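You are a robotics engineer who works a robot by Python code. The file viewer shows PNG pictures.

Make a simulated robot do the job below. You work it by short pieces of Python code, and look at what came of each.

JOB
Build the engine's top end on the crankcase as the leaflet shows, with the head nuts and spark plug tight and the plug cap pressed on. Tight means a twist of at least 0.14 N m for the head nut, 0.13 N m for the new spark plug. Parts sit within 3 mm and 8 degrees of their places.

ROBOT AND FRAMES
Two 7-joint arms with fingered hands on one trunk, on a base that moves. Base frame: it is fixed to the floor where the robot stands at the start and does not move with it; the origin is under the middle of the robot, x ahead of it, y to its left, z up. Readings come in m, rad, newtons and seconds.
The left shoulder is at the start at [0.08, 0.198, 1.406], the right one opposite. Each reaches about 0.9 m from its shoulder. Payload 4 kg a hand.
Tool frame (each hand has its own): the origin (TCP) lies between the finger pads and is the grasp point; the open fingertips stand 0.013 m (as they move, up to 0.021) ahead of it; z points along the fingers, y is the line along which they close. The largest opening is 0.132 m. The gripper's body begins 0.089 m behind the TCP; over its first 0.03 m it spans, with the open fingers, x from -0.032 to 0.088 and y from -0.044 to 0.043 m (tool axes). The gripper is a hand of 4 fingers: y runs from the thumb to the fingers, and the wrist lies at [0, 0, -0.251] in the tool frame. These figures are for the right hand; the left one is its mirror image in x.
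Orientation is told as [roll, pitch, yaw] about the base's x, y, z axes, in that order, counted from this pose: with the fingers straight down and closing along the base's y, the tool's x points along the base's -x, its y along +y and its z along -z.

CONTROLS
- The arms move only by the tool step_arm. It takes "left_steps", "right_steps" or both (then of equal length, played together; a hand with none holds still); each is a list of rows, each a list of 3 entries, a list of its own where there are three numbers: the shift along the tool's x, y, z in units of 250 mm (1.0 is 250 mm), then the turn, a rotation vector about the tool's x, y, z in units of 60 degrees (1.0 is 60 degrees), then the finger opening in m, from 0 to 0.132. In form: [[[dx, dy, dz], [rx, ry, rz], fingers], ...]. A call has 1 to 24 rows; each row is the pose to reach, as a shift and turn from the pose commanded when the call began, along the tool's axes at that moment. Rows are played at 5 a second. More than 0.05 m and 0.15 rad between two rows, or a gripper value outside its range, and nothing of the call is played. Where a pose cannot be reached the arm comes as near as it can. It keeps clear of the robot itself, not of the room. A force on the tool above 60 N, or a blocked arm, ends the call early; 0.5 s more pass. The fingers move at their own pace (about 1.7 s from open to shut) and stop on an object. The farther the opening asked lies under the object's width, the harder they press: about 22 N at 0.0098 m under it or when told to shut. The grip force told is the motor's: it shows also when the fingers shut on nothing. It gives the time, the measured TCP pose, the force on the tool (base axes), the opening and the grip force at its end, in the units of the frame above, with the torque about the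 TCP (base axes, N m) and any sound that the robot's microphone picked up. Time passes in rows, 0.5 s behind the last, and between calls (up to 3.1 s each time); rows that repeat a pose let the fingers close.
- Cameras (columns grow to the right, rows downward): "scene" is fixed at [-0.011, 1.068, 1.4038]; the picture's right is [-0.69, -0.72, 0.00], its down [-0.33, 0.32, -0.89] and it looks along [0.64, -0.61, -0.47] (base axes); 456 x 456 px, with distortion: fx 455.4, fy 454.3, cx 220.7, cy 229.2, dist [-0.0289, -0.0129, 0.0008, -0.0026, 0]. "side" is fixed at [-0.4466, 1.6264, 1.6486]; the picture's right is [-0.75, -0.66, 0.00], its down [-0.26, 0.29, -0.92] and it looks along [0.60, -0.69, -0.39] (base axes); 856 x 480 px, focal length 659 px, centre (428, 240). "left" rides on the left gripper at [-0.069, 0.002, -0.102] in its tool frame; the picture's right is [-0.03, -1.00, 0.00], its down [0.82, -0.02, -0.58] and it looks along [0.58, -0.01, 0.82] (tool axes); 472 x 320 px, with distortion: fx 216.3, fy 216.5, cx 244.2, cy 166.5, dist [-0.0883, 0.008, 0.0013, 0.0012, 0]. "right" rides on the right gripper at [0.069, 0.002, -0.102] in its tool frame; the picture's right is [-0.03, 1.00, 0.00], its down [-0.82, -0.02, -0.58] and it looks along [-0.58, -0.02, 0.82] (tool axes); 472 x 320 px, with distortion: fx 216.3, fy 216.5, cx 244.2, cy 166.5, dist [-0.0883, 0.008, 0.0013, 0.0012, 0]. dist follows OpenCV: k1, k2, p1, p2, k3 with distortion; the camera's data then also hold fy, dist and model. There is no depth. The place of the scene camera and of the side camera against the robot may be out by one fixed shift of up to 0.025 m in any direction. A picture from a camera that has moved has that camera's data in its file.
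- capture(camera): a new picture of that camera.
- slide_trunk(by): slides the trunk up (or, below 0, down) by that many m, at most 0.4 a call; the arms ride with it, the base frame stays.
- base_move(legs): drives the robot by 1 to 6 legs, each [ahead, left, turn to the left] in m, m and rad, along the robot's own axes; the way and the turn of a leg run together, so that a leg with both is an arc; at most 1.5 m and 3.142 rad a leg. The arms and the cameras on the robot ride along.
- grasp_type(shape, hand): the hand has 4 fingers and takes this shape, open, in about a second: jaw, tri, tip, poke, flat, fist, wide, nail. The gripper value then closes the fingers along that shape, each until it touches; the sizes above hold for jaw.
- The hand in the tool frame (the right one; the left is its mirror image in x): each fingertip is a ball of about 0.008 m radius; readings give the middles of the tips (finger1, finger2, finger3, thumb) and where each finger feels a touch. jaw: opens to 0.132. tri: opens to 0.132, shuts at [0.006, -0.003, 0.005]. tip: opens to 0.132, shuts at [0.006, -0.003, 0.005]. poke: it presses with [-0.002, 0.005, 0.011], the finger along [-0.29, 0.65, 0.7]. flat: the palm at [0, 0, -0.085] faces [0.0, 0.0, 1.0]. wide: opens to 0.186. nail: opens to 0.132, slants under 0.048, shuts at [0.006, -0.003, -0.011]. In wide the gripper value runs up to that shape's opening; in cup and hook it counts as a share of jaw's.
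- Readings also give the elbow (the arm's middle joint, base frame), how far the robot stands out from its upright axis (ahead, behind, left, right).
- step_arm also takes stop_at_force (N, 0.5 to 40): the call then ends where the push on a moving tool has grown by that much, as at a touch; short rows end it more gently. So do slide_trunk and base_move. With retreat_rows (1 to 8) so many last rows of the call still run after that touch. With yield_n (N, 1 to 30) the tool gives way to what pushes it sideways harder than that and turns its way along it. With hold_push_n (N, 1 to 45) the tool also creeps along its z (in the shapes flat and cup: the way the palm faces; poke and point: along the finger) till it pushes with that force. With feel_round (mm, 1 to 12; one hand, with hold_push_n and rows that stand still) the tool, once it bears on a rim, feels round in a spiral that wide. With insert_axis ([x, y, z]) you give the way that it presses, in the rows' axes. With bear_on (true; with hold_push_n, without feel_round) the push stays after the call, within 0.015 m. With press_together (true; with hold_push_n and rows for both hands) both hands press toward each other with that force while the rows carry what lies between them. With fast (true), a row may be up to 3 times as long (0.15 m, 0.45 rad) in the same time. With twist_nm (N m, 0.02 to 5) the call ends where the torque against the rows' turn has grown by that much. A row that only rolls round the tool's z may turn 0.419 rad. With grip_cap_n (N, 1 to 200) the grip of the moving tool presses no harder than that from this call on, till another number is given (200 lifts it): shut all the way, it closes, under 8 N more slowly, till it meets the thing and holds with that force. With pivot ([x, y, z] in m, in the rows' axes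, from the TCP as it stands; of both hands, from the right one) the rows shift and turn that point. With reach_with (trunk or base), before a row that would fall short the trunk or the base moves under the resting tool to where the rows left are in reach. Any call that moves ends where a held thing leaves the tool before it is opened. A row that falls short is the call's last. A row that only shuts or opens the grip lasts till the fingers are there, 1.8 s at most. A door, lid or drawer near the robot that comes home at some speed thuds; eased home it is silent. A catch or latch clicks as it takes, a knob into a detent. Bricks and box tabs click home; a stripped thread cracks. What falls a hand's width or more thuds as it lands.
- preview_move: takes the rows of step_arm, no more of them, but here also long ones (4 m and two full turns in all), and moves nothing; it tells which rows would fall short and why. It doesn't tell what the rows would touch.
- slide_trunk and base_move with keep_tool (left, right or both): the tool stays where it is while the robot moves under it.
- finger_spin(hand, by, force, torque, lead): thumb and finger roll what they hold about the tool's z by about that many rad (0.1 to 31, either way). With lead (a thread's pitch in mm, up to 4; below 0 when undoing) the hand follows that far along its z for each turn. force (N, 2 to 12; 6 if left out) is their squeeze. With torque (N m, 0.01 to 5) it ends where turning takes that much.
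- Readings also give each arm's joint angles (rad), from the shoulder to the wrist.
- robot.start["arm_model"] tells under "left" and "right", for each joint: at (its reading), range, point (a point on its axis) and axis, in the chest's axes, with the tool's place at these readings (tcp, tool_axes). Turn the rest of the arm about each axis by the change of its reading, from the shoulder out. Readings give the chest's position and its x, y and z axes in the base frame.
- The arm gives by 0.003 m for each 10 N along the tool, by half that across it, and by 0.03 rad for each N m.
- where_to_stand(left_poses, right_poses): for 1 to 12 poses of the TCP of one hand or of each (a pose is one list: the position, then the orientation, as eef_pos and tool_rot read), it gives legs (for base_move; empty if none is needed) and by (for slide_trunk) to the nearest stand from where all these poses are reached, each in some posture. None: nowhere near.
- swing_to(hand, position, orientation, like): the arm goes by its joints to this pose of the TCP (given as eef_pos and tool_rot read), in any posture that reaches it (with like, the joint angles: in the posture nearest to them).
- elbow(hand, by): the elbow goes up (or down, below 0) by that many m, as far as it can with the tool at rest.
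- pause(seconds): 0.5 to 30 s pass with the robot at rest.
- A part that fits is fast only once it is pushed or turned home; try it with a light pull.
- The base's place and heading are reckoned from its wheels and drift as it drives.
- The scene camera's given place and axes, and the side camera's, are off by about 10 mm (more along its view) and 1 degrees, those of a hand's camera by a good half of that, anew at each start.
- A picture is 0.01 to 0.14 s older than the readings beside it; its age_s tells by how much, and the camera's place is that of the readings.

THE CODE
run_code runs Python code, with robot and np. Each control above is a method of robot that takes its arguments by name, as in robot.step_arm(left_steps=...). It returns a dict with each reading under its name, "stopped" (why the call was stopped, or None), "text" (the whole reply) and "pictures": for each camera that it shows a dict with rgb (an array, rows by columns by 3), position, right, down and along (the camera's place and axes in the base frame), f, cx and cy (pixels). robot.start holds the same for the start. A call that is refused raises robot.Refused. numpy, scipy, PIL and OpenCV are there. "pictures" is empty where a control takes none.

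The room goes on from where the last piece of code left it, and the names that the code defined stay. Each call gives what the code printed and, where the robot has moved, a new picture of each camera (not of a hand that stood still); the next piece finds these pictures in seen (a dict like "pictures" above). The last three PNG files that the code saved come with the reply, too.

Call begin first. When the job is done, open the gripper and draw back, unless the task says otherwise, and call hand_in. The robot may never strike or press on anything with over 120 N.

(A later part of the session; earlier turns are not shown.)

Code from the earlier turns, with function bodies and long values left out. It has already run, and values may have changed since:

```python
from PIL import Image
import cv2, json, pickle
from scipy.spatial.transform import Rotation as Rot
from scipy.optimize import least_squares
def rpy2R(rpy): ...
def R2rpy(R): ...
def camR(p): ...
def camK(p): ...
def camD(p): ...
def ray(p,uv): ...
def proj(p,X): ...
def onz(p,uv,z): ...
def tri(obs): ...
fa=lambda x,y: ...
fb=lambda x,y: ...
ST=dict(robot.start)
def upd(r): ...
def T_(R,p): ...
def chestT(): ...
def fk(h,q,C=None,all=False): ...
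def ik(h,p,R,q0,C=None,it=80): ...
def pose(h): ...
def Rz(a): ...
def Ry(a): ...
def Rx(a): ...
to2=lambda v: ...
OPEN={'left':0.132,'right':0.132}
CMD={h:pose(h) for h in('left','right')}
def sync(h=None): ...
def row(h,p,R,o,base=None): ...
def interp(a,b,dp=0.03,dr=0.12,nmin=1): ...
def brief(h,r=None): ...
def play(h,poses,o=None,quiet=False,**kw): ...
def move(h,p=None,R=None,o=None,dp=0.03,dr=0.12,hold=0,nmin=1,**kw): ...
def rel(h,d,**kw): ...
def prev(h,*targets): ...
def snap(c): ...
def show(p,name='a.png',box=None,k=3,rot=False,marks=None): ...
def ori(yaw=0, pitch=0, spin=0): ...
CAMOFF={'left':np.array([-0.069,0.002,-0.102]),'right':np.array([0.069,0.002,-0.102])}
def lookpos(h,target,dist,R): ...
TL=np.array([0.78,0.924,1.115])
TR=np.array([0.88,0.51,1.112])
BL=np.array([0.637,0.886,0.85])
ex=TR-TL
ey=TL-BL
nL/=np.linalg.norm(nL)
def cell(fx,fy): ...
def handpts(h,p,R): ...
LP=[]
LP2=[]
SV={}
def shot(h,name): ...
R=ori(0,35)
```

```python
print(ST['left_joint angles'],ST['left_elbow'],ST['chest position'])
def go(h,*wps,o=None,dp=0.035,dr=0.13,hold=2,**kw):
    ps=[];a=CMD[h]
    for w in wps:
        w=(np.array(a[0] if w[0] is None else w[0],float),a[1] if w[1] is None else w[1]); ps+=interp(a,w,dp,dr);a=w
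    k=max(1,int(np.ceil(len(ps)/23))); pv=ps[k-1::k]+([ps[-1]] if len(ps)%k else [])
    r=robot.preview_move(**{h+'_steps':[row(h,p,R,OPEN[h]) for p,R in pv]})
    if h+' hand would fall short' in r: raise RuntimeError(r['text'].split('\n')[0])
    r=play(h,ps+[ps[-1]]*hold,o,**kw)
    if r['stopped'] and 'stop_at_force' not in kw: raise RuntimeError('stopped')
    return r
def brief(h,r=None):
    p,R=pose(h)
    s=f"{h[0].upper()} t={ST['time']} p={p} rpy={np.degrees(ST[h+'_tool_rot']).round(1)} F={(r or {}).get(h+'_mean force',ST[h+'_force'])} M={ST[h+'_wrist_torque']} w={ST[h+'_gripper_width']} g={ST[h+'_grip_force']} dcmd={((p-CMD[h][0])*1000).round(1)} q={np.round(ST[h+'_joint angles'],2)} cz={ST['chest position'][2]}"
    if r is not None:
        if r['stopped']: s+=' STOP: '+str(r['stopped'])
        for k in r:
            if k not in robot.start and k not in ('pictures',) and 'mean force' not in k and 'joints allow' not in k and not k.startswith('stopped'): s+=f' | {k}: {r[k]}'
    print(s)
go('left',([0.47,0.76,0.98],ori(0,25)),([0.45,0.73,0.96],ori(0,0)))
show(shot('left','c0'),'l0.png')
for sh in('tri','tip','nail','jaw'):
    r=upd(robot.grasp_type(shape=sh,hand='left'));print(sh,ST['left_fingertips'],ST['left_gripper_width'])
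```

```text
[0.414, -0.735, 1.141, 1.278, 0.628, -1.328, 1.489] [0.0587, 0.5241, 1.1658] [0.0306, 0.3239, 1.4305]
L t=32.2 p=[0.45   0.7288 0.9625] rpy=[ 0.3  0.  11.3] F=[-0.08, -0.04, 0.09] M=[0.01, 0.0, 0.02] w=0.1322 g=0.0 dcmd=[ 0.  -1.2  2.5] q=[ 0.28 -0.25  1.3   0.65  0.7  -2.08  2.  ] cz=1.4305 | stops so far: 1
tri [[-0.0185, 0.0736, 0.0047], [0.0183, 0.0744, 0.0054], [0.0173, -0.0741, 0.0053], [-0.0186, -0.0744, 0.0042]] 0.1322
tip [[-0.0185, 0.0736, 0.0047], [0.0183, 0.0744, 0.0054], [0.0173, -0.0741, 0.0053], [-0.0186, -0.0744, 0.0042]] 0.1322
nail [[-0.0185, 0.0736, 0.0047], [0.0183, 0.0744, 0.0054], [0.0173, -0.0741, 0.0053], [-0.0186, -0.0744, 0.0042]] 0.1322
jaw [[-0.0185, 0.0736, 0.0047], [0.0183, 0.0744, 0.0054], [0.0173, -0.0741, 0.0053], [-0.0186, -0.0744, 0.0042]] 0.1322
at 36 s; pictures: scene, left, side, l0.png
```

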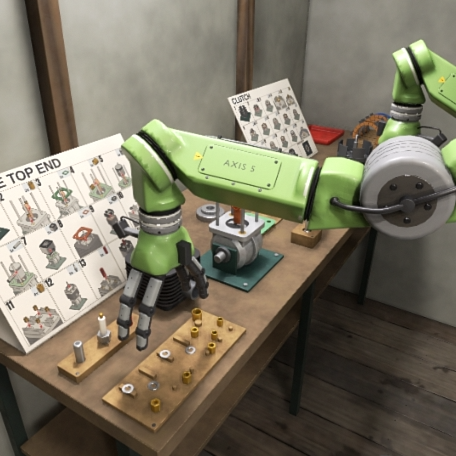

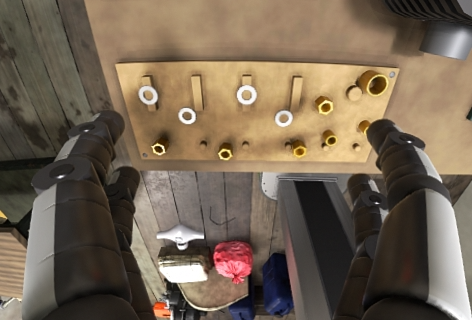

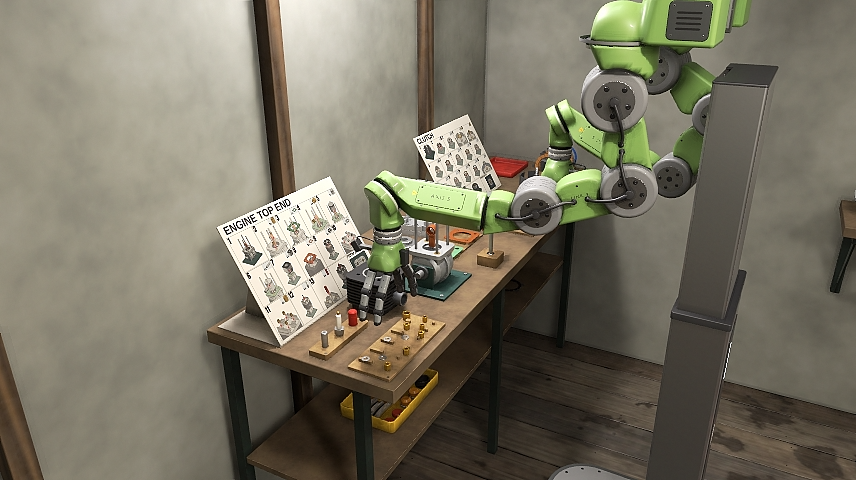

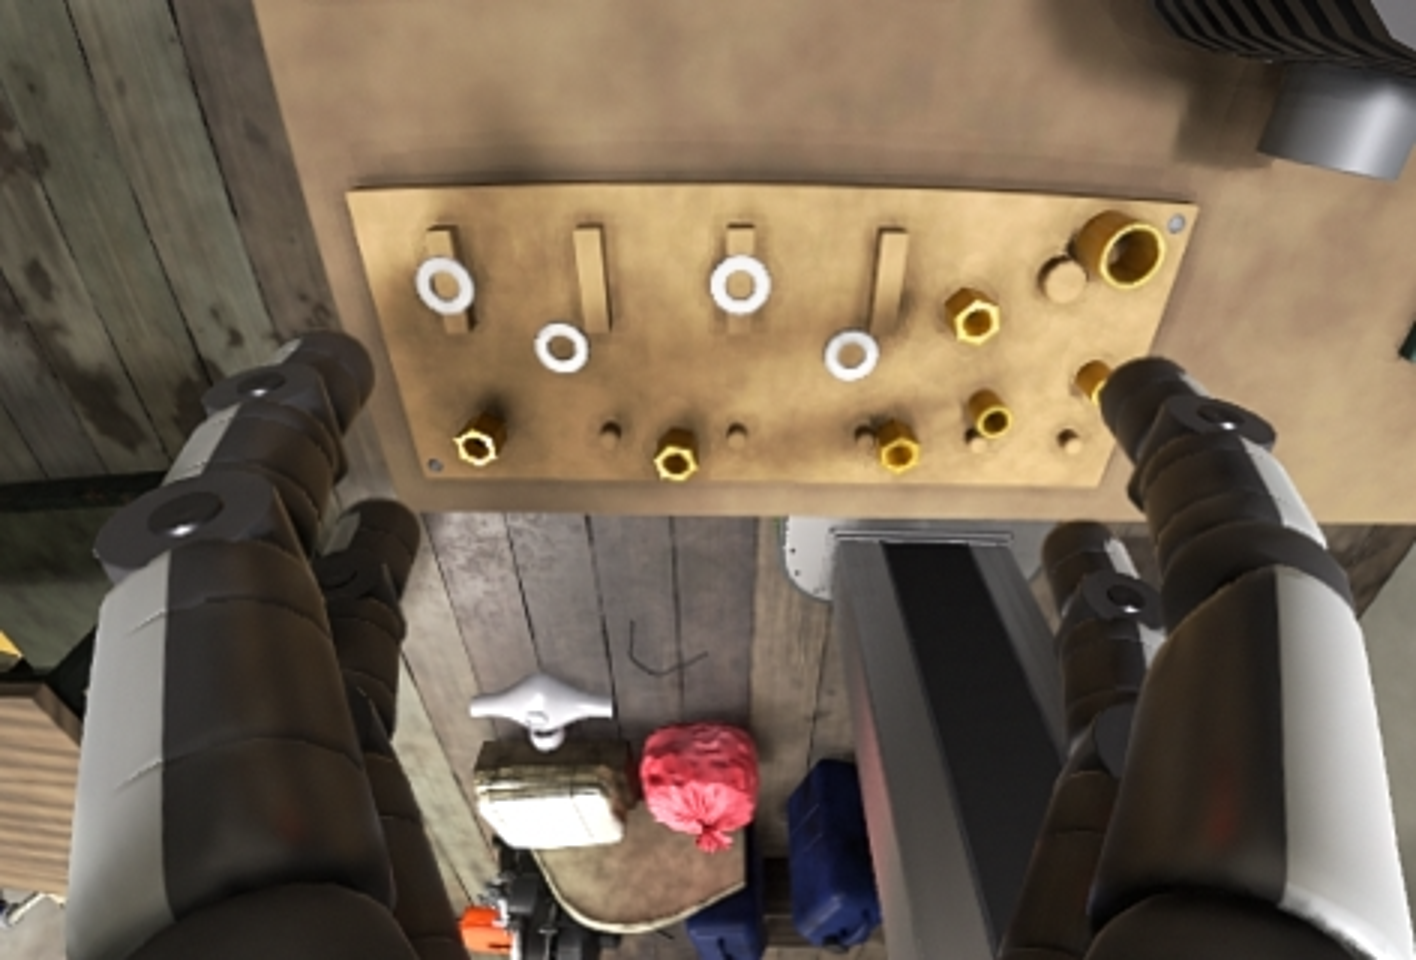

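```python
h='left';ims=[];TIPS={}
for sh in('tip','nail','tri','jaw'):
    upd(robot.grasp_type(shape=sh,hand=h));rowi=[]
    for o in(0.06,0.04,0.025,0.012,0.0):
        play(h,[CMD[h]]*3,o,quiet=True)
        print(sh,o,ST['left_gripper_width'],(np.array(ST['left_fingertips'])*1000).round(1).tolist(),ST['left_eef_pos'],ST['left_tool_rot'])
        TIPS[sh,o]=ST['left_fingertips']
        p=shot(h,f'sh_{sh}_{o}')
        if o in(0.04,0.012,0.0): rowi.append(p['rgb'][60:300,110:380])
    ims.append(np.hstack(rowi))
show(np.vstack(ims),'a.png',k=2)
```

```text
tip 0.06 0.0594 [[-18.3, 37.5, 5.0], [17.2, 37.8, 4.9], [18.0, -36.6, 5.7], [-18.2, -37.9, 5.9]] [0.4499, 0.7288, 0.9624] [0.005, 0.0, 0.197]
tip 0.04 0.0393 [[-17.2, 27.8, 5.4], [18.6, 28.2, 4.8], [17.5, -28.3, 5.0], [-18.1, -28.5, 6.1]] [0.4499, 0.7288, 0.9624] [0.005, 0.0, 0.197]
tip 0.025 0.025 [[-18.2, 20.3, 5.0], [17.7, 20.2, 5.4], [18.3, -20.4, 4.9], [-17.6, -20.3, 5.0]] [0.4499, 0.7288, 0.9624] [0.005, 0.0, 0.197]
tip 0.012 0.0102 [[-18.1, 14.5, 6.0], [17.8, 14.1, 6.0], [18.0, -13.5, 5.3], [-18.3, -14.5, 5.9]] [0.4499, 0.7288, 0.9624] [0.005, 0.0, 0.197]
tip 0.0 0.0 [[-17.8, 6.0, 5.1], [18.1, 4.0, 5.5], [18.0, -5.4, 4.9], [-18.3, -3.5, 4.9]] [0.4499, 0.7288, 0.9624] [0.005, 0.0, 0.197]
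nail 0.06 0.059 [[-17.9, 37.1, -3.1], [17.5, 37.6, -2.3], [18.5, -38.0, -3.3], [-18.8, -38.3, -2.0]] [0.4499, 0.7288, 0.9624] [0.005, 0.0, 0.197]
nail 0.04 0.0398 [[-18.2, 28.2, -11.0], [17.8, 26.9, -11.9], [18.5, -28.0, -10.8], [-18.1, -28.1, -10.9]] [0.4499, 0.7288, 0.9624] [0.005, 0.0, 0.197]
nail 0.025 0.0231 [[-18.8, 20.1, -10.3], [18.5, 19.9, -11.5], [17.7, -19.9, -10.9], [-18.2, -19.8, -10.5]] [0.4499, 0.7288, 0.9624] [0.005, 0.0, 0.197]
nail 0.012 0.0111 [[-18.5, 13.7, -10.6], [18.1, 11.9, -10.9], [18.6, -13.0, -10.0], [-18.3, -13.6, -11.6]] [0.4499, 0.7288, 0.9624] [0.005, 0.0, 0.197]
nail 0.0 0.0001 [[-18.1, 5.8, -10.5], [18.5, 3.4, -11.3], [17.5, -4.7, -12.0], [-18.0, -5.0, -10.8]] [0.4499, 0.7288, 0.9624] [0.005, 0.0, 0.197]
tri 0.06 0.0598 [[-17.7, 37.1, 4.9], [18.6, 38.5, 5.0], [18.0, -37.7, 5.0], [-18.2, -38.1, 5.3]] [0.4499, 0.7288, 0.9624] [0.005, 0.0, 0.197]
tri 0.04 0.039 [[-17.1, 28.0, 5.0], [18.6, 27.3, 6.3], [18.6, -28.1, 4.4], [-18.0, -27.4, 5.0]] [0.4499, 0.7288, 0.9624] [0.005, 0.0, 0.197]
tri 0.025 0.0235 [[-17.8, 20.0, 5.6], [18.2, 20.3, 5.8], [19.0, -20.9, 5.0], [-18.2, -20.1, 5.3]] [0.4499, 0.7288, 0.9624] [0.005, 0.0, 0.197]
tri 0.012 0.012 [[-18.1, 14.0, 4.7], [18.6, 12.8, 5.0], [18.7, -14.1, 4.3], [-17.8, -14.1, 5.1]] [0.4499, 0.7288, 0.9624] [0.005, 0.0, 0.197]
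tri 0.0 0.0 [[-18.1, 6.4, 4.7], [18.3, 3.9, 4.9], [18.3, -5.8, 5.2], [-17.7, -3.8, 5.0]] [0.4499, 0.7288, 0.9624] [0.005, 0.0, 0.197]
jaw 0.06 0.0597 [[-17.7, 38.6, 4.5], [17.7, 37.5, 5.2], [17.4, -37.6, 4.8], [-18.3, -38.6, 4.8]] [0.4499, 0.7288, 0.9624] [0.005, 0.0, 0.197]
jaw 0.04 0.0398 [[-17.5, 28.0, 5.1], [18.2, 28.1, 5.9], [18.5, -27.3, 5.0], [-18.0, -27.9, 4.9]] [0.4499, 0.7288, 0.9624] [0.005, 0.0, 0.197]
jaw 0.025 0.0251 [[-18.2, 19.9, 5.0], [17.9, 19.6, 5.1], [18.1, -20.6, 6.2], [-18.2, -20.8, 4.8]] [0.4499, 0.7288, 0.9624] [0.005, 0.0, 0.197]
jaw 0.012 0.0119 [[-17.9, 13.2, 4.8], [17.7, 14.0, 4.9], [17.8, -14.1, 4.9], [-17.5, -14.2, 5.1]] [0.4499, 0.7288, 0.9624] [0.005, 0.0, 0.197]
jaw 0.0 0.0 [[-18.0, 5.6, 3.2], [18.8, 4.0, 4.6], [18.2, -5.1, 3.6], [-17.8, -4.2, 4.2]] [0.4499, 0.7288, 0.9624] [0.005, 0.0, 0.197]
at 70 s; pictures: scene, left, side, a.png
```

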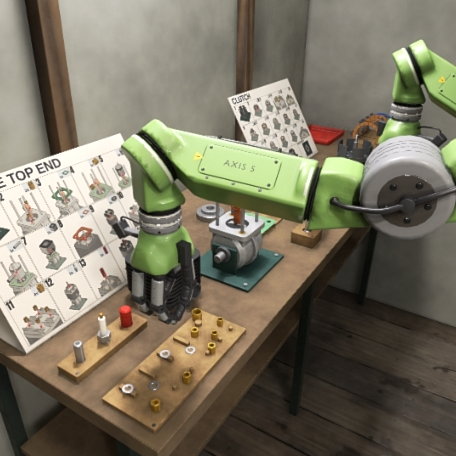

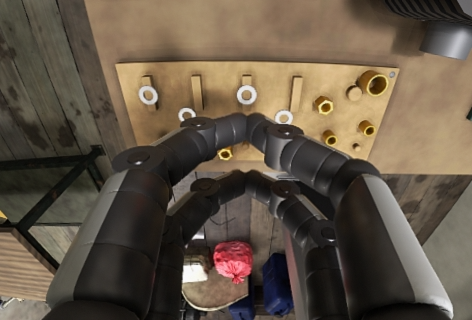

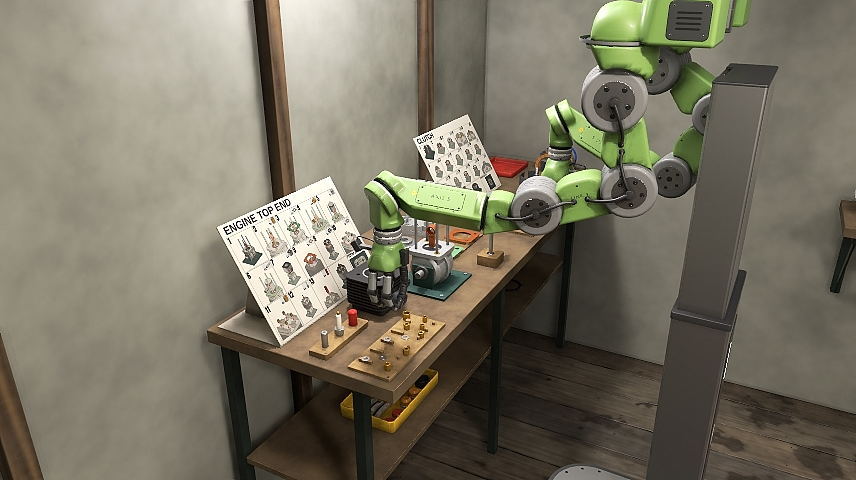

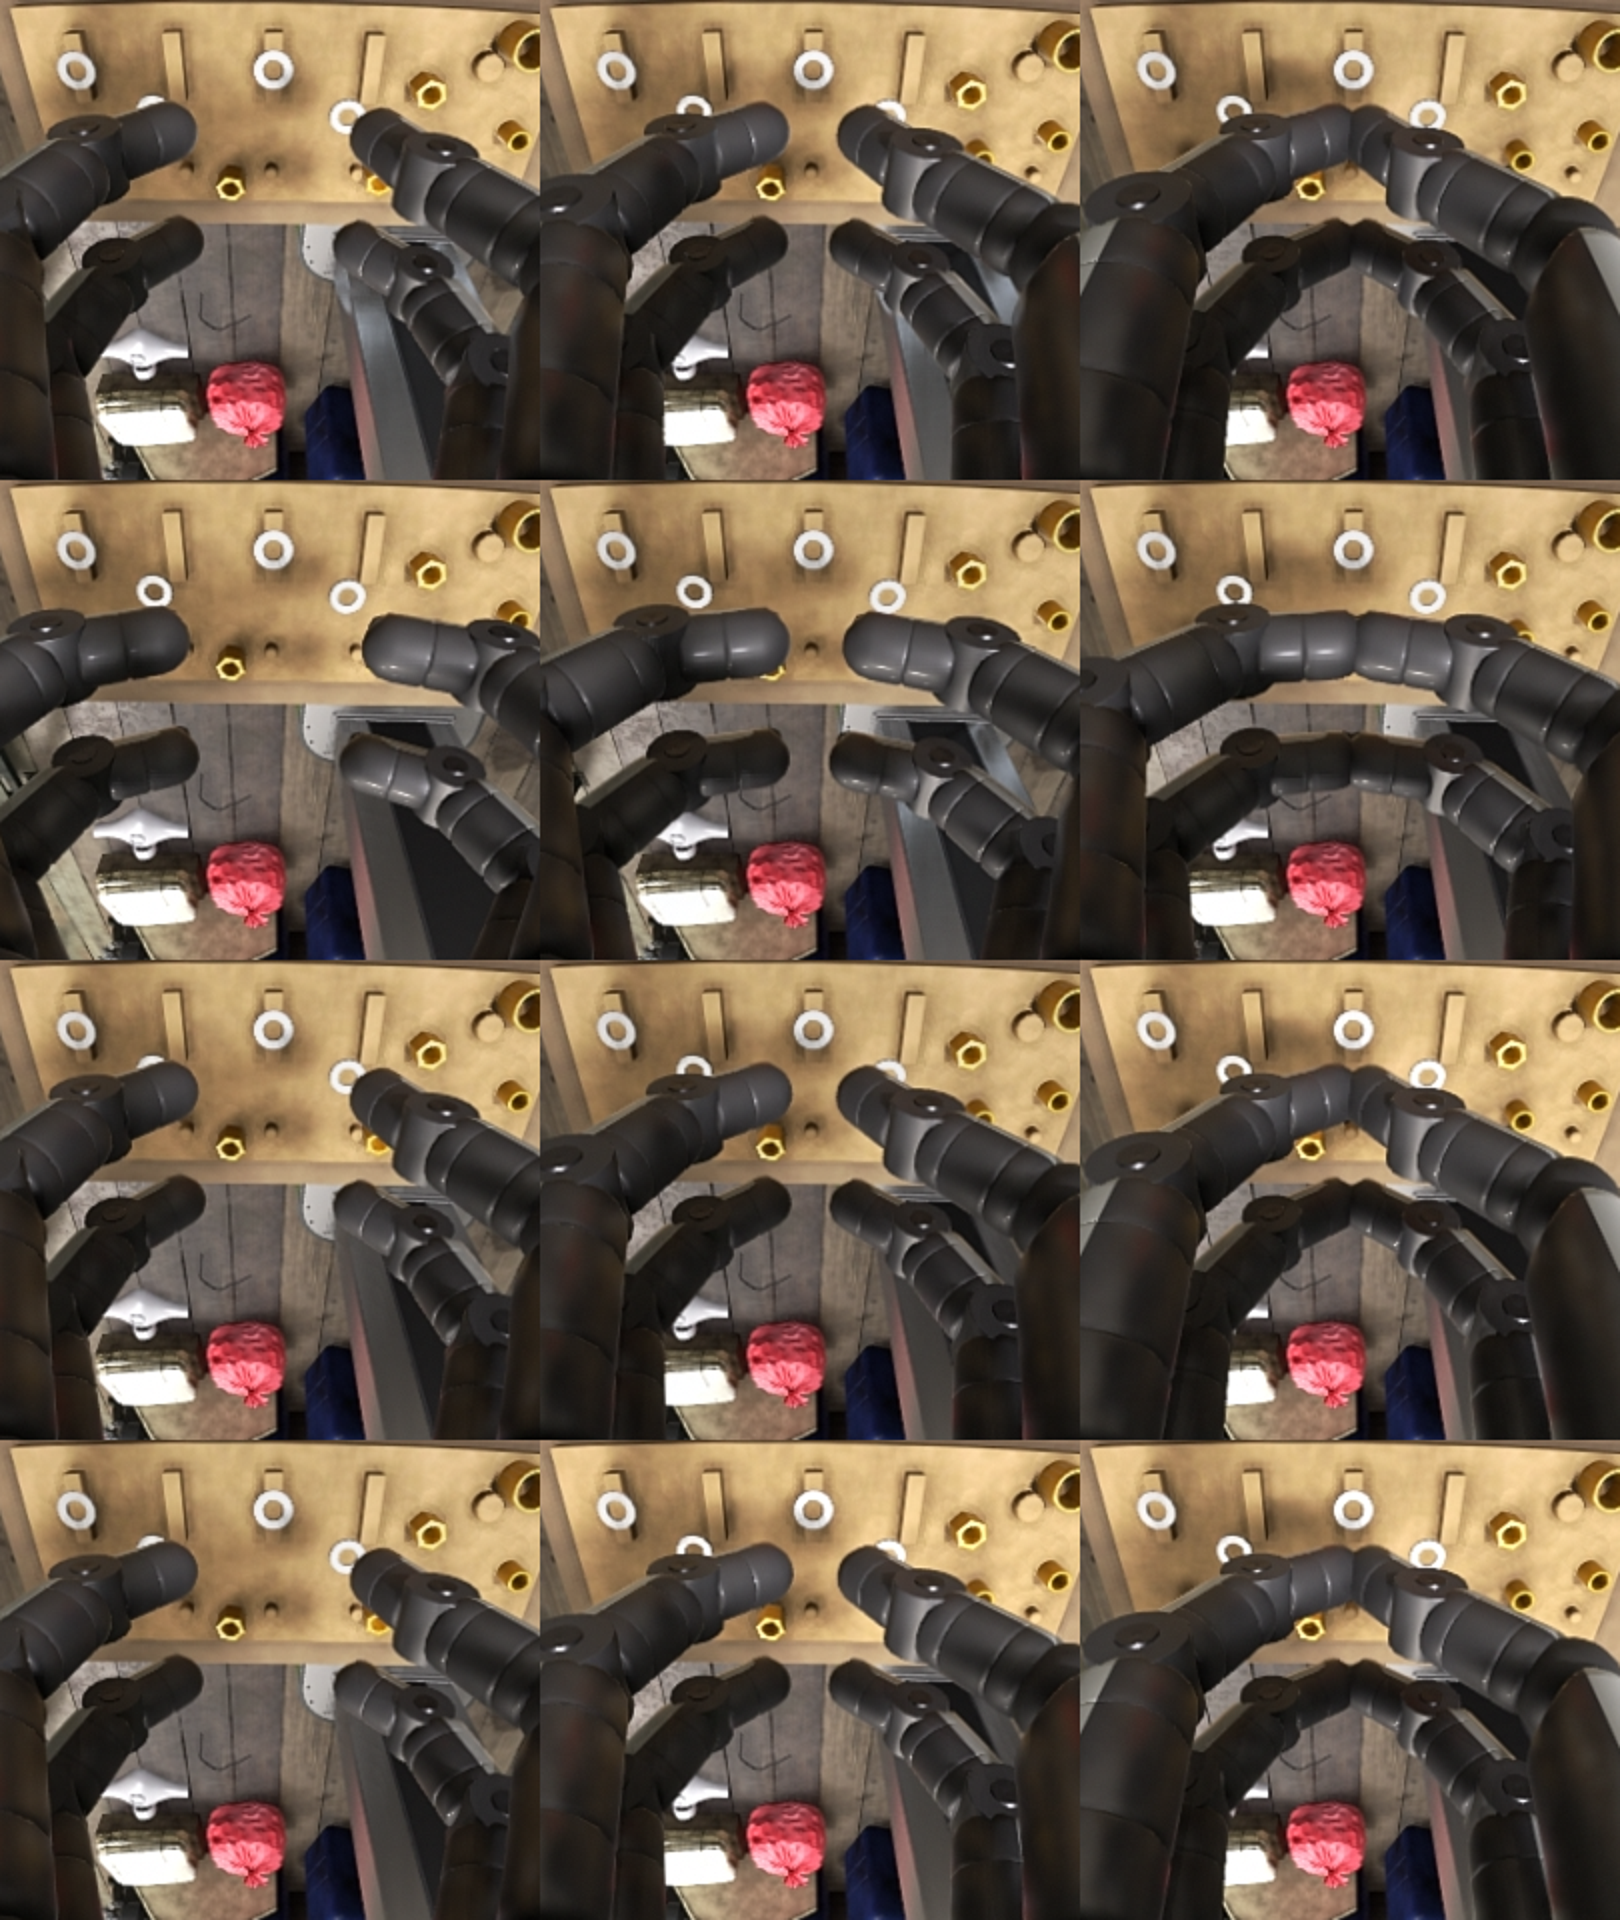

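```python
h='left'
play(h,[CMD[h]]*2,0.132,quiet=True)
tgt=np.array([0.445,0.735,0.858])
CAL=[]
views=[(0,10,0.17),(0,20,0.20),(30,0,0.17),(-30,0,0.17),(-60,0,0.20),(-90,0,0.17),(-120,0,0.20),(-150,0,0.17),(-180,0,0.2),(-210,0,0.17),(-240,0,0.19),(-180,-12,0.17),(-135,10,0.18),(-90,15,0.2),(-45,15,0.18)]
for i,(sp,pt,d) in enumerate(views):
    R=ori(0,pt,sp)
    # aim so that the target is in the upper middle of the picture
    dirv=R@(np.array([0.30,0,0.954])); p=tgt-d/abs(dirv[2])*dirv-R@CAMOFF[h]
    try:
        mid=(None,CMD[h][1]@Rot.from_rotvec(Rot.from_matrix(CMD[h][1].T@R).as_rotvec()/2).as_matrix())
        assert handpts(h,p,R)[:,2].min()>0.905,(p,handpts(h,p,R)[:,2].min())
        go(h,(p,R),hold=3,quiet=True); s=shot(h,f'cal{i}');CAL.append(f'cal{i}')
        pm,Rm=pose(h)
        print(i,pm,((pm-p)*1000).round(1),(Rot.from_matrix(Rm@R.T).as_rotvec()*1000).round(1),Rm.T@(s['position']-pm),((fk(h,ST[h+'_joint angles'])[:3,3]-pm)*1000).round(1))
    except Exception as e: print(i,'skip',e)
def sheet(names,cols=4,k=1,name='a.png'):
    ims=[SV[n]['rgb'] if isinstance(n,str) else n for n in names]
    while len(ims)%cols: ims.append(np.zeros_like(ims[0]))
    show(np.vstack([np.hstack(ims[i:i+cols]) for i in range(0,len(ims),cols)]),name,k=k)
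sheet(CAL)
```

```text
0 skip (array([0.418 , 0.7275, 0.9156]), np.float64(0.89755593881457))
1 [0.408  0.7247 0.9406] [ 0.7 -0.7  2. ] [ 3.5 -3.3  0.1] [-0.0696  0.0025 -0.1019] [-0.4 -0.8  0.9]
2 [0.4352 0.7213 0.9285] [ 0.5 -1.9  2.5] [ 4.9 -1.  -0.6] [-0.0684  0.0029 -0.1026] [-0.9 -0.5  1.3]
3 [0.4288 0.7372 0.9288] [-0.8 -0.9  2.8] [2.5 4.4 0.6] [-0.0697  0.0029 -0.1003] [-0.2 -0.7  0. ]
4 [0.4408 0.7368 0.9581] [ 1.3 -1.5  2.1] [7.1 1.  3.2] [-0.0681  0.0013 -0.1028] [-1.2 -1.3  0.8]
5 [0.441  0.7501 0.9294] [1.  0.3 3.4] [7.6 2.6 2.8] [-0.0687  0.0004 -0.1021] [-2.7 -2.5  0.2]
6 [0.4447 0.7403 0.9586] [-0.4 -1.1  2.6] [5.4 0.3 1.4] [-0.0684  0.0013 -0.104 ] [-0.7 -1.6  1.1]
7 [0.4549 0.747  0.9279] [-0.4  0.2  1.9] [ 3.8  3.3 -1. ] [-0.0696  0.0024 -0.1038] [-1.2 -1.7  1.4]
8 [0.4501 0.7378 0.959 ] [-0.5 -0.4  3. ] [ 6.1  0.2 -0.4] [-0.0689  0.0008 -0.1034] [-1.5  1.   0.4]
9 [0.4604 0.7318 0.9274] [ 0.  -0.1  1.4] [5.1 5.7 0. ] [-0.0686  0.0007 -0.1022] [-2.4  0.9  0.1]
10 [0.4533 0.7293 0.948 ] [ 0.7 -0.1  2. ] [ 0.7 -0.8 -1.4] [-0.0683  0.0017 -0.1018] [-0.6 -0.2  0.2]
11 skip (array([0.4741, 0.7429, 0.9139]), np.float64(0.8949297685246541))
12 [0.4343 0.7399 0.9463] [ 1.  -0.8  0.5] [3.5 0.1 0.8] [-0.068   0.0018 -0.1035] [-1.4  1.   2.4]
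13 [0.4156 0.7329 0.9606] [-0.1 -0.2  1.6] [ 2.2 -0.8 -2.2] [-0.0697  0.0029 -0.1031] [-1.3 -0.7  2.1]
14 skip (array([0.4141, 0.7372, 0.9265]), np.float64(0.893427205530481))
at 95 s; pictures: scene, left, side, a.png
```

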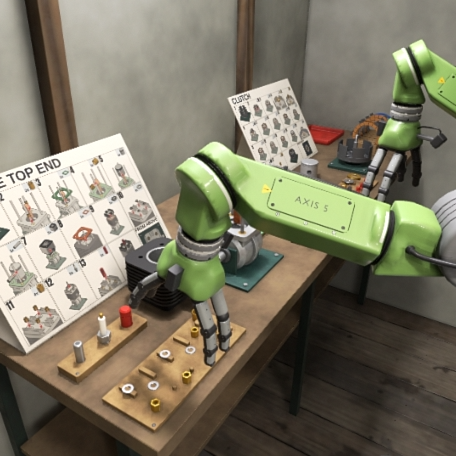

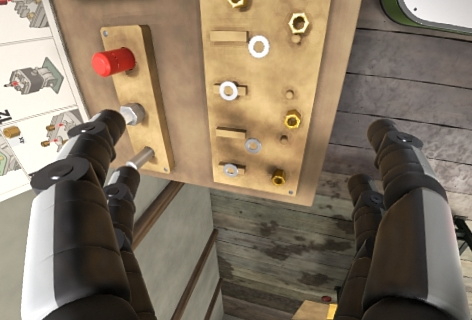

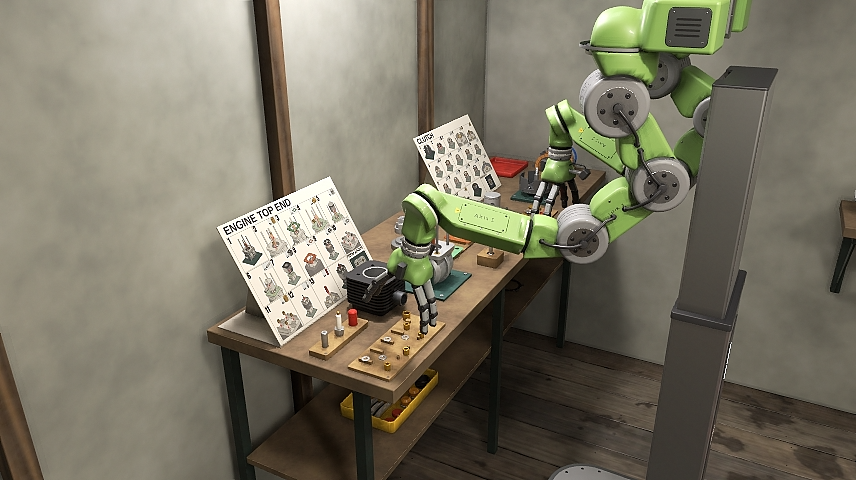

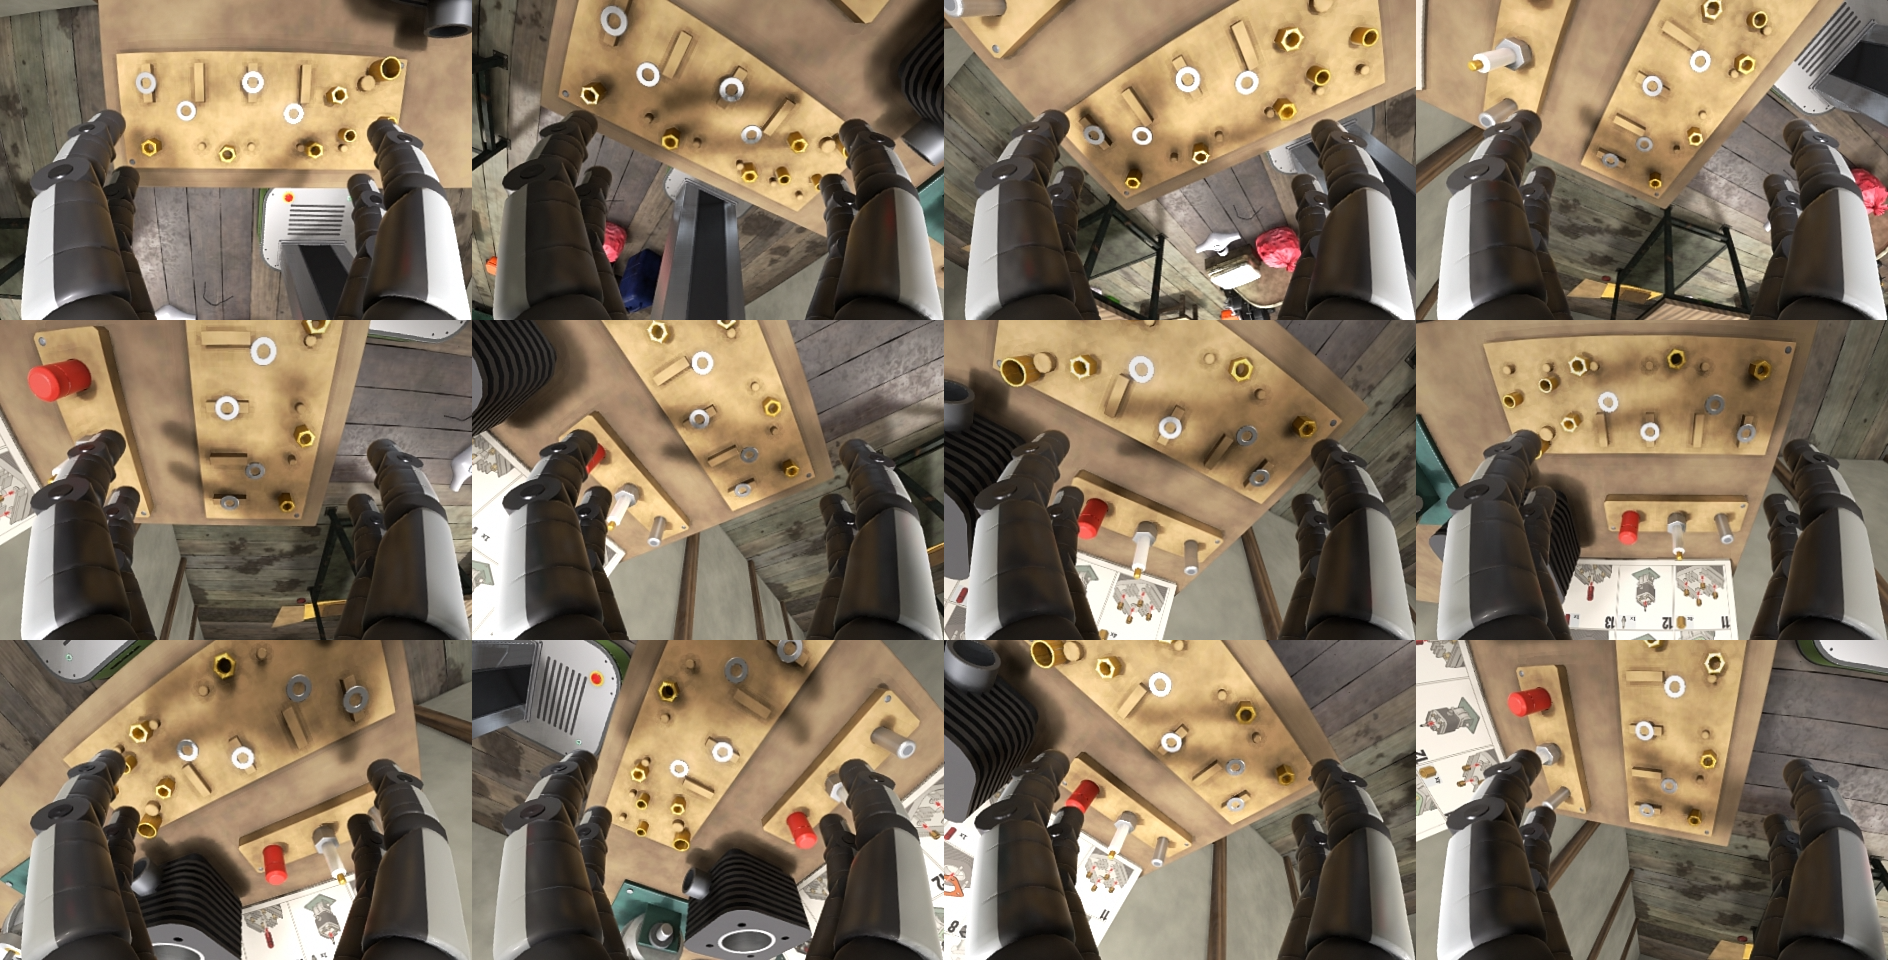

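```python
names=CAL+['c0','brd1','brd2','plugb']
Ms=[SV[n]['tool'][1].T@camR(SV[n]) for n in names];Mr=Rot.from_matrix(Ms).mean().as_matrix()
Mt=np.mean([SV[n]['tool'][1].T@(SV[n]['position']-SV[n]['tool'][0]) for n in names],0);print(Mr,Mt)
for n in CAL:
    s=SV[n];Rt=camR(s)@Mr.T;pt=s['position']-Rt@Mt
    print(n,((pt-s['cmd'][0])*1000).round(1),(Rot.from_matrix(Rt@s['cmd'][1].T).as_rotvec()*1000).round(1))
from scipy.ndimage import map_coordinates, gaussian_filter
def bil(img,uv): return map_coordinates(img,[uv[...,1],uv[...,0]],order=1,mode='nearest')
def greyness(rgb):
    a=rgb.astype(float);return (a[...,2]+8)/(a[...,0]+8)
def washer_uv(s,X,r=0.0095):
    g=greyness(s['rgb']);uv=proj(s,X)
    if not(12<uv[0]<460 and 12<uv[1]<308):return None
    t=np.linspace(0,2*np.pi,40,endpoint=False)
    ring=lambda rr:proj(s,X+rr*np.c_[np.cos(t),np.sin(t),0*t])-uv
    A,B,Cc=ring(0.0068),ring(0.0115),ring(0.002)
    f=lambda c:bil(g,c+A).mean()-0.7*bil(g,c+B).mean()-0.3*bil(g,c+Cc).mean()
    best=max(((f(uv+[i,j]),i,j) for i in range(-12,13) for j in range(-12,13)));c=uv+best[1:]
    if best[0]<0.2:return None
    rs=np.linspace(0.0065,0.012,23);prof=np.array([ring(x) for x in rs])
    for it in range(3):
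        v=bil(g,c+prof);mid=(v[:4].mean(0)+v[-4:].mean(0))/2
        k=np.clip(((v-v[-4:].mean(0))/(v[:4].mean(0)-v[-4:].mean(0))).clip(0,1).sum(0)-.5,0,22);rr=np.interp(k,np.arange(23),rs)
        sol=least_squares(lambda x:x[0]+x[1]*np.cos(t)+x[2]*np.sin(t)-rr,[.009,0,0],loss='soft_l1',f_scale=2e-4,x_scale=1e-3).x
        c=c+proj(s,X+[sol[1],sol[2],0])-uv
    return c,sol[0]
Wd={k:tri([(SV['c0'],a),(SV['plugb'],b)])[0] for k,(a,b) in {'w1':((148,95),(194,248.5)),'w2':((187,116),(220.5,264.5)),'w3':((246.5,94.5),(268,248.5)),'w4':((283.5,118),(296,265.5))}.items()}
print(Wd)
OBS=[]
for n in names:
    for k,X in Wd.items():
        o=washer_uv(SV[n],X)
        if o:OBS.append((n,k,o[0],o[1]))
print(len(OBS),np.round([o[3]*1000 for o in OBS],1))
```

```text
[[-0.0252  0.816   0.5775]
 [-0.9997 -0.0204 -0.0147]
 [-0.0002 -0.5777  0.8163]] [-0.0688  0.0019 -0.1025]
cal1 [1.4 0.3 1.7] [ 3.7 -2.6 -2.4]
cal2 [-0.7 -1.5  2.7] [ 3.3  0.9 -1.1]
cal3 [ 0.3 -0.5  0.6] [1.6 4.1 3.7]
cal4 [ 0.7 -1.3  2.3] [ 7.  -1.2  2.6]
cal5 [-0.2  0.   2.8] [7.3 0.1 2.9]
cal6 [-0.8 -0.4  4.2] [6.8 0.5 0.7]
cal7 [-0.7 -0.5  3.2] [ 5.9  3.9 -0.7]
cal8 [-0.7  0.6  3.9] [ 5.6 -0.7 -0.6]
cal9 [0.6 0.9 1.1] [ 5.2  4.8 -0.4]
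cal10 [ 0.9 -0.6  1.3] [-0.7  0.2 -2.9]
cal12 [ 1.  -0.2  1.4] [2.7 1.3 1.4]
cal13 [ 0.8 -0.9  2.4] [ 1.2 -0.2 -1.3]
{'w1': array([0.4354, 0.8216, 0.861 ]), 'w2': array([0.4166, 0.7846, 0.849 ]), 'w3': array([0.4549, 0.7294, 0.8583]), 'w4': array([0.4353, 0.684 , 0.8455])}
63 [ 9.5  9.6  9.8 10.   9.6  9.7  9.8  9.8  9.5  9.6  9.7  9.8  9.5  9.4  9.5  9.7  9.4  9.3  9.5  9.7  9.4  9.2  9.4  9.5  9.4  9.3  9.5  9.6  9.3  9.2  9.5
  9.6  9.3  9.3  9.5  9.5  9.3  9.6  9.6  9.4  9.3  9.5  9.5  9.5  9.3  9.5  9.5  9.6  9.6  9.6  9.7  9.5  9.5  9.7  9.7  9.5  9.5  9.5  9.5  9.5  9.5  9.5
  9.5]
at 95 s; pictures: none, as the robot has not moved
```

```python
NOM={'left':(np.array([-0.069,0.002,-0.1022]),Mr.copy())}
def toolpose(s):
    t,M=NOM[s['hand']];Rc=camR(s)@M.T;pc=s['position']-Rc@t;pm,Rm=s['tool']
    return (pc+pm)/2,Rot.from_matrix([Rc,Rm]).mean().as_matrix()
def mkcam(s,tp,mount):
    p,R=tp;t,M=mount;Rc=R@M;c=dict(s);c.update(position=p+R@t,right=Rc[:,0],down=Rc[:,1],along=Rc[:,2]);return c
def fproj(s,pos,Rc,X):
    Xc=(np.atleast_2d(X)-pos)@Rc;x=Xc[:,0]/Xc[:,2];y=Xc[:,1]/Xc[:,2];k1,k2,p1,p2,k3=camD(s);r2=x*x+y*y;f=1+k1*r2+k2*r2*r2
    return np.c_[s['f']*(x*f+2*p1*x*y+p2*(r2+2*x*x))+s['cx'],s.get('fy',s['f'])*(y*f+p1*(r2+2*y*y)+2*p2*x*y)+s['cy']]
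def bundle(h,OBS,X0,sp=0.0004,sr=0.0012,spx=0.25,fixmount=None):
    ns=sorted({o[0] for o in OBS});ks=list(X0);tps={n:toolpose(SV[n]) for n in ns}
    by={n:([ks.index(o[1]) for o in OBS if o[0]==n],np.array([o[2] for o in OBS if o[0]==n])) for n in ns}
    base=fixmount or NOM[h]
    def un(x):
        mount=(base[0]+x[:3],base[1]@Rot.from_rotvec(x[3:6]).as_matrix());X=x[6:6+3*len(ks)].reshape(-1,3);D=x[6+3*len(ks):].reshape(-1,6);return mount,X,D
    def f(x):
        mount,X,D=un(x);r=[]
        for n,d in zip(ns,D):
            p,R=tps[n];p=p+d[:3];R=Rot.from_rotvec(d[3:]).as_matrix()@R
            r.append(((fproj(SV[n],p+R@mount[0],R@mount[1],X[by[n][0]])-by[n][1])/spx).ravel())
        k=1e-3 if fixmount else 1
        return np.r_[np.concatenate(r),(D/np.r_[[sp]*3,[sr]*3]).ravel(),x[:3]/0.005/k,x[3:6]/0.01/k]
    x0=np.r_[np.zeros(6),np.ravel([X0[k] for k in ks]),np.zeros(6*len(ns))]
    s=least_squares(f,x0,x_scale=1e-3,loss='soft_l1',f_scale=2)
    mount,X,D=un(s.x);cov=np.linalg.inv(s.jac.T@s.jac);sd=np.sqrt(np.diag(cov))
    print('px rms',np.sqrt(np.mean(s.fun[:2*len(OBS)]**2))*spx,'pose adj rms',D.std(0)*1000,'\nmount',s.x[:6]*1000,'+-',sd[:6]*1000)
    for i,k in enumerate(ks):print(k,X[i],sd[6+3*i:9+3*i]*1000)
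    return mount,dict(zip(ks,X)),{n:(tps[n][0]+d[:3],Rot.from_rotvec(d[3:]).as_matrix()@tps[n][1]) for n,d in zip(ns,D)}
mount,Wd2,TP=bundle('left',OBS,Wd)
```

```text
px rms 0.0709538790264735 pose adj rms [0.2792 0.3006 0.1905 0.2388 0.1933 0.2154] 
mount [  2.3054   1.1241   2.6289   2.0197   7.3125 -12.5686] +- [0.471  0.4221 0.7016 2.3624 2.0405 2.4535]
w1 [0.4382 0.8182 0.8673] [0.2373 0.3943 0.8108]
w2 [0.4224 0.7822 0.8597] [0.1874 0.2759 0.8321]
w3 [0.4584 0.7304 0.8677] [0.1641 0.1385 0.806 ]
w4 [0.4423 0.6885 0.86  ] [0.1968 0.2419 0.8285]
at 95 s; pictures: none, as the robot has not moved
```

```python
MOUNT={'left':mount}
def cam(s):
    if isinstance(s,str):
        n=s;s=SV[n];tp=TP.get(n) or toolpose(s)
    else: tp=toolpose(s)
    c=mkcam(s,tp,MOUNT[s['hand']]);c['tp']=tp;return c
def tcam(s):  # camera expressed in the tool frame
    s=SV[s] if isinstance(s,str) else s
    return mkcam(s,(np.zeros(3),np.eye(3)),MOUNT[s['hand']])
def circ(c,n,r,N=40):
    n=np.array(n,float);n/=np.linalg.norm(n);a=np.cross(n,[1,0,0] if abs(n[0])<.9 else [0,1,0]);a/=np.linalg.norm(a);b=np.cross(n,a);t=np.linspace(0,2*np.pi,N,endpoint=False)
    return np.array(c)+r*(np.outer(np.cos(t),a)+np.outer(np.sin(t),b))
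def crop(p,box,k=4,marks=None,grid=0,gain=1,gamma=1):
    rgb=p['rgb'] if isinstance(p,dict) else p
    box=[int(round(b)) for b in box]
    a=np.array(Image.fromarray(rgb).crop(box).resize(((box[2]-box[0])*k,(box[3]-box[1])*k),Image.BICUBIC))
    if gain!=1 or gamma!=1:a=(np.clip((a/255.*gain),0,1)**gamma*255).astype(np.uint8)
    if marks is not None:
        for u,v in np.atleast_2d(marks):
            if abs(u)<2000 and abs(v)<2000: cv2.circle(a,(int((u-box[0]+.5)*k),int((v-box[1]+.5)*k)),1,(255,0,255),-1)
    if grid:
        for u in range(-(-box[0]//grid)*grid,box[2],grid):
            x=int((u-box[0]+.5)*k);cv2.line(a,(x,0),(x,8),(0,255,255),1);cv2.putText(a,str(u),(x-12,20),0,0.4,(0,255,255),1)
        for v in range(-(-box[1]//grid)*grid,box[3],grid):
            y=int((v-box[1]+.5)*k);cv2.line(a,(0,y),(8,y),(0,255,255),1);cv2.putText(a,str(v),(10,y+4),0,0.4,(0,255,255),1)
    return a
def save(a,name='a.png'): Image.fromarray(np.ascontiguousarray(a)).save(name)
ims=[]
for n,w,z in(('sh_tip_0.04',0.028,0.0052),('sh_nail_0.04',0.028,-0.011)):
    c=tcam(n);mk=[]
    for x in(-.018,.018):
        for y in(-w,w):
            t=np.array([x,y,z]);mk+=list(proj(c,circ(t,t-c['position'],0.008)))
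    ims.append(crop(c,(150,95,350,225),7,mk))
save(np.vstack(ims),'a.png')
h='left'
go(h,([0.43,0.73,1.02],ori(0,10,-45)),([0.50,0.68,1.12],ori(0,30,0)))
E=np.array([0.595,0.433,0.98])
R=ori(-20,35);go(h,(lookpos(h,E,0.27,R),R));save(crop(shot(h,'e0'),(0,0,472,320),3,grid=20),'b.png')
```

```text
L t=98.9 p=[0.5005 0.6776 1.1213] rpy=[  0.5 -29.9  11.1] F=[0.37, -0.16, 0.46] M=[-0.03, 0.03, 0.02] w=0.1316 g=0.0 dcmd=[ 0.5 -2.4  1.3] q=[ 0.17 -0.66  1.6   1.19  0.72 -1.96  2.06] cz=1.413 | stops so far: 1
L t=101.1 p=[0.5974 0.4333 1.1283] rpy=[  0.2 -35.   -8.4] F=[0.26, -0.21, 0.12] M=[0.02, 0.01, 0.03] w=0.1316 g=0.0 dcmd=[-1.  -1.3  1.5] q=[-0.4  -0.32  1.46  0.98  0.54 -1.82  2.18] cz=1.4047 | stops so far: 1
at 101 s; pictures: scene, left, side, a.png, b.png
```

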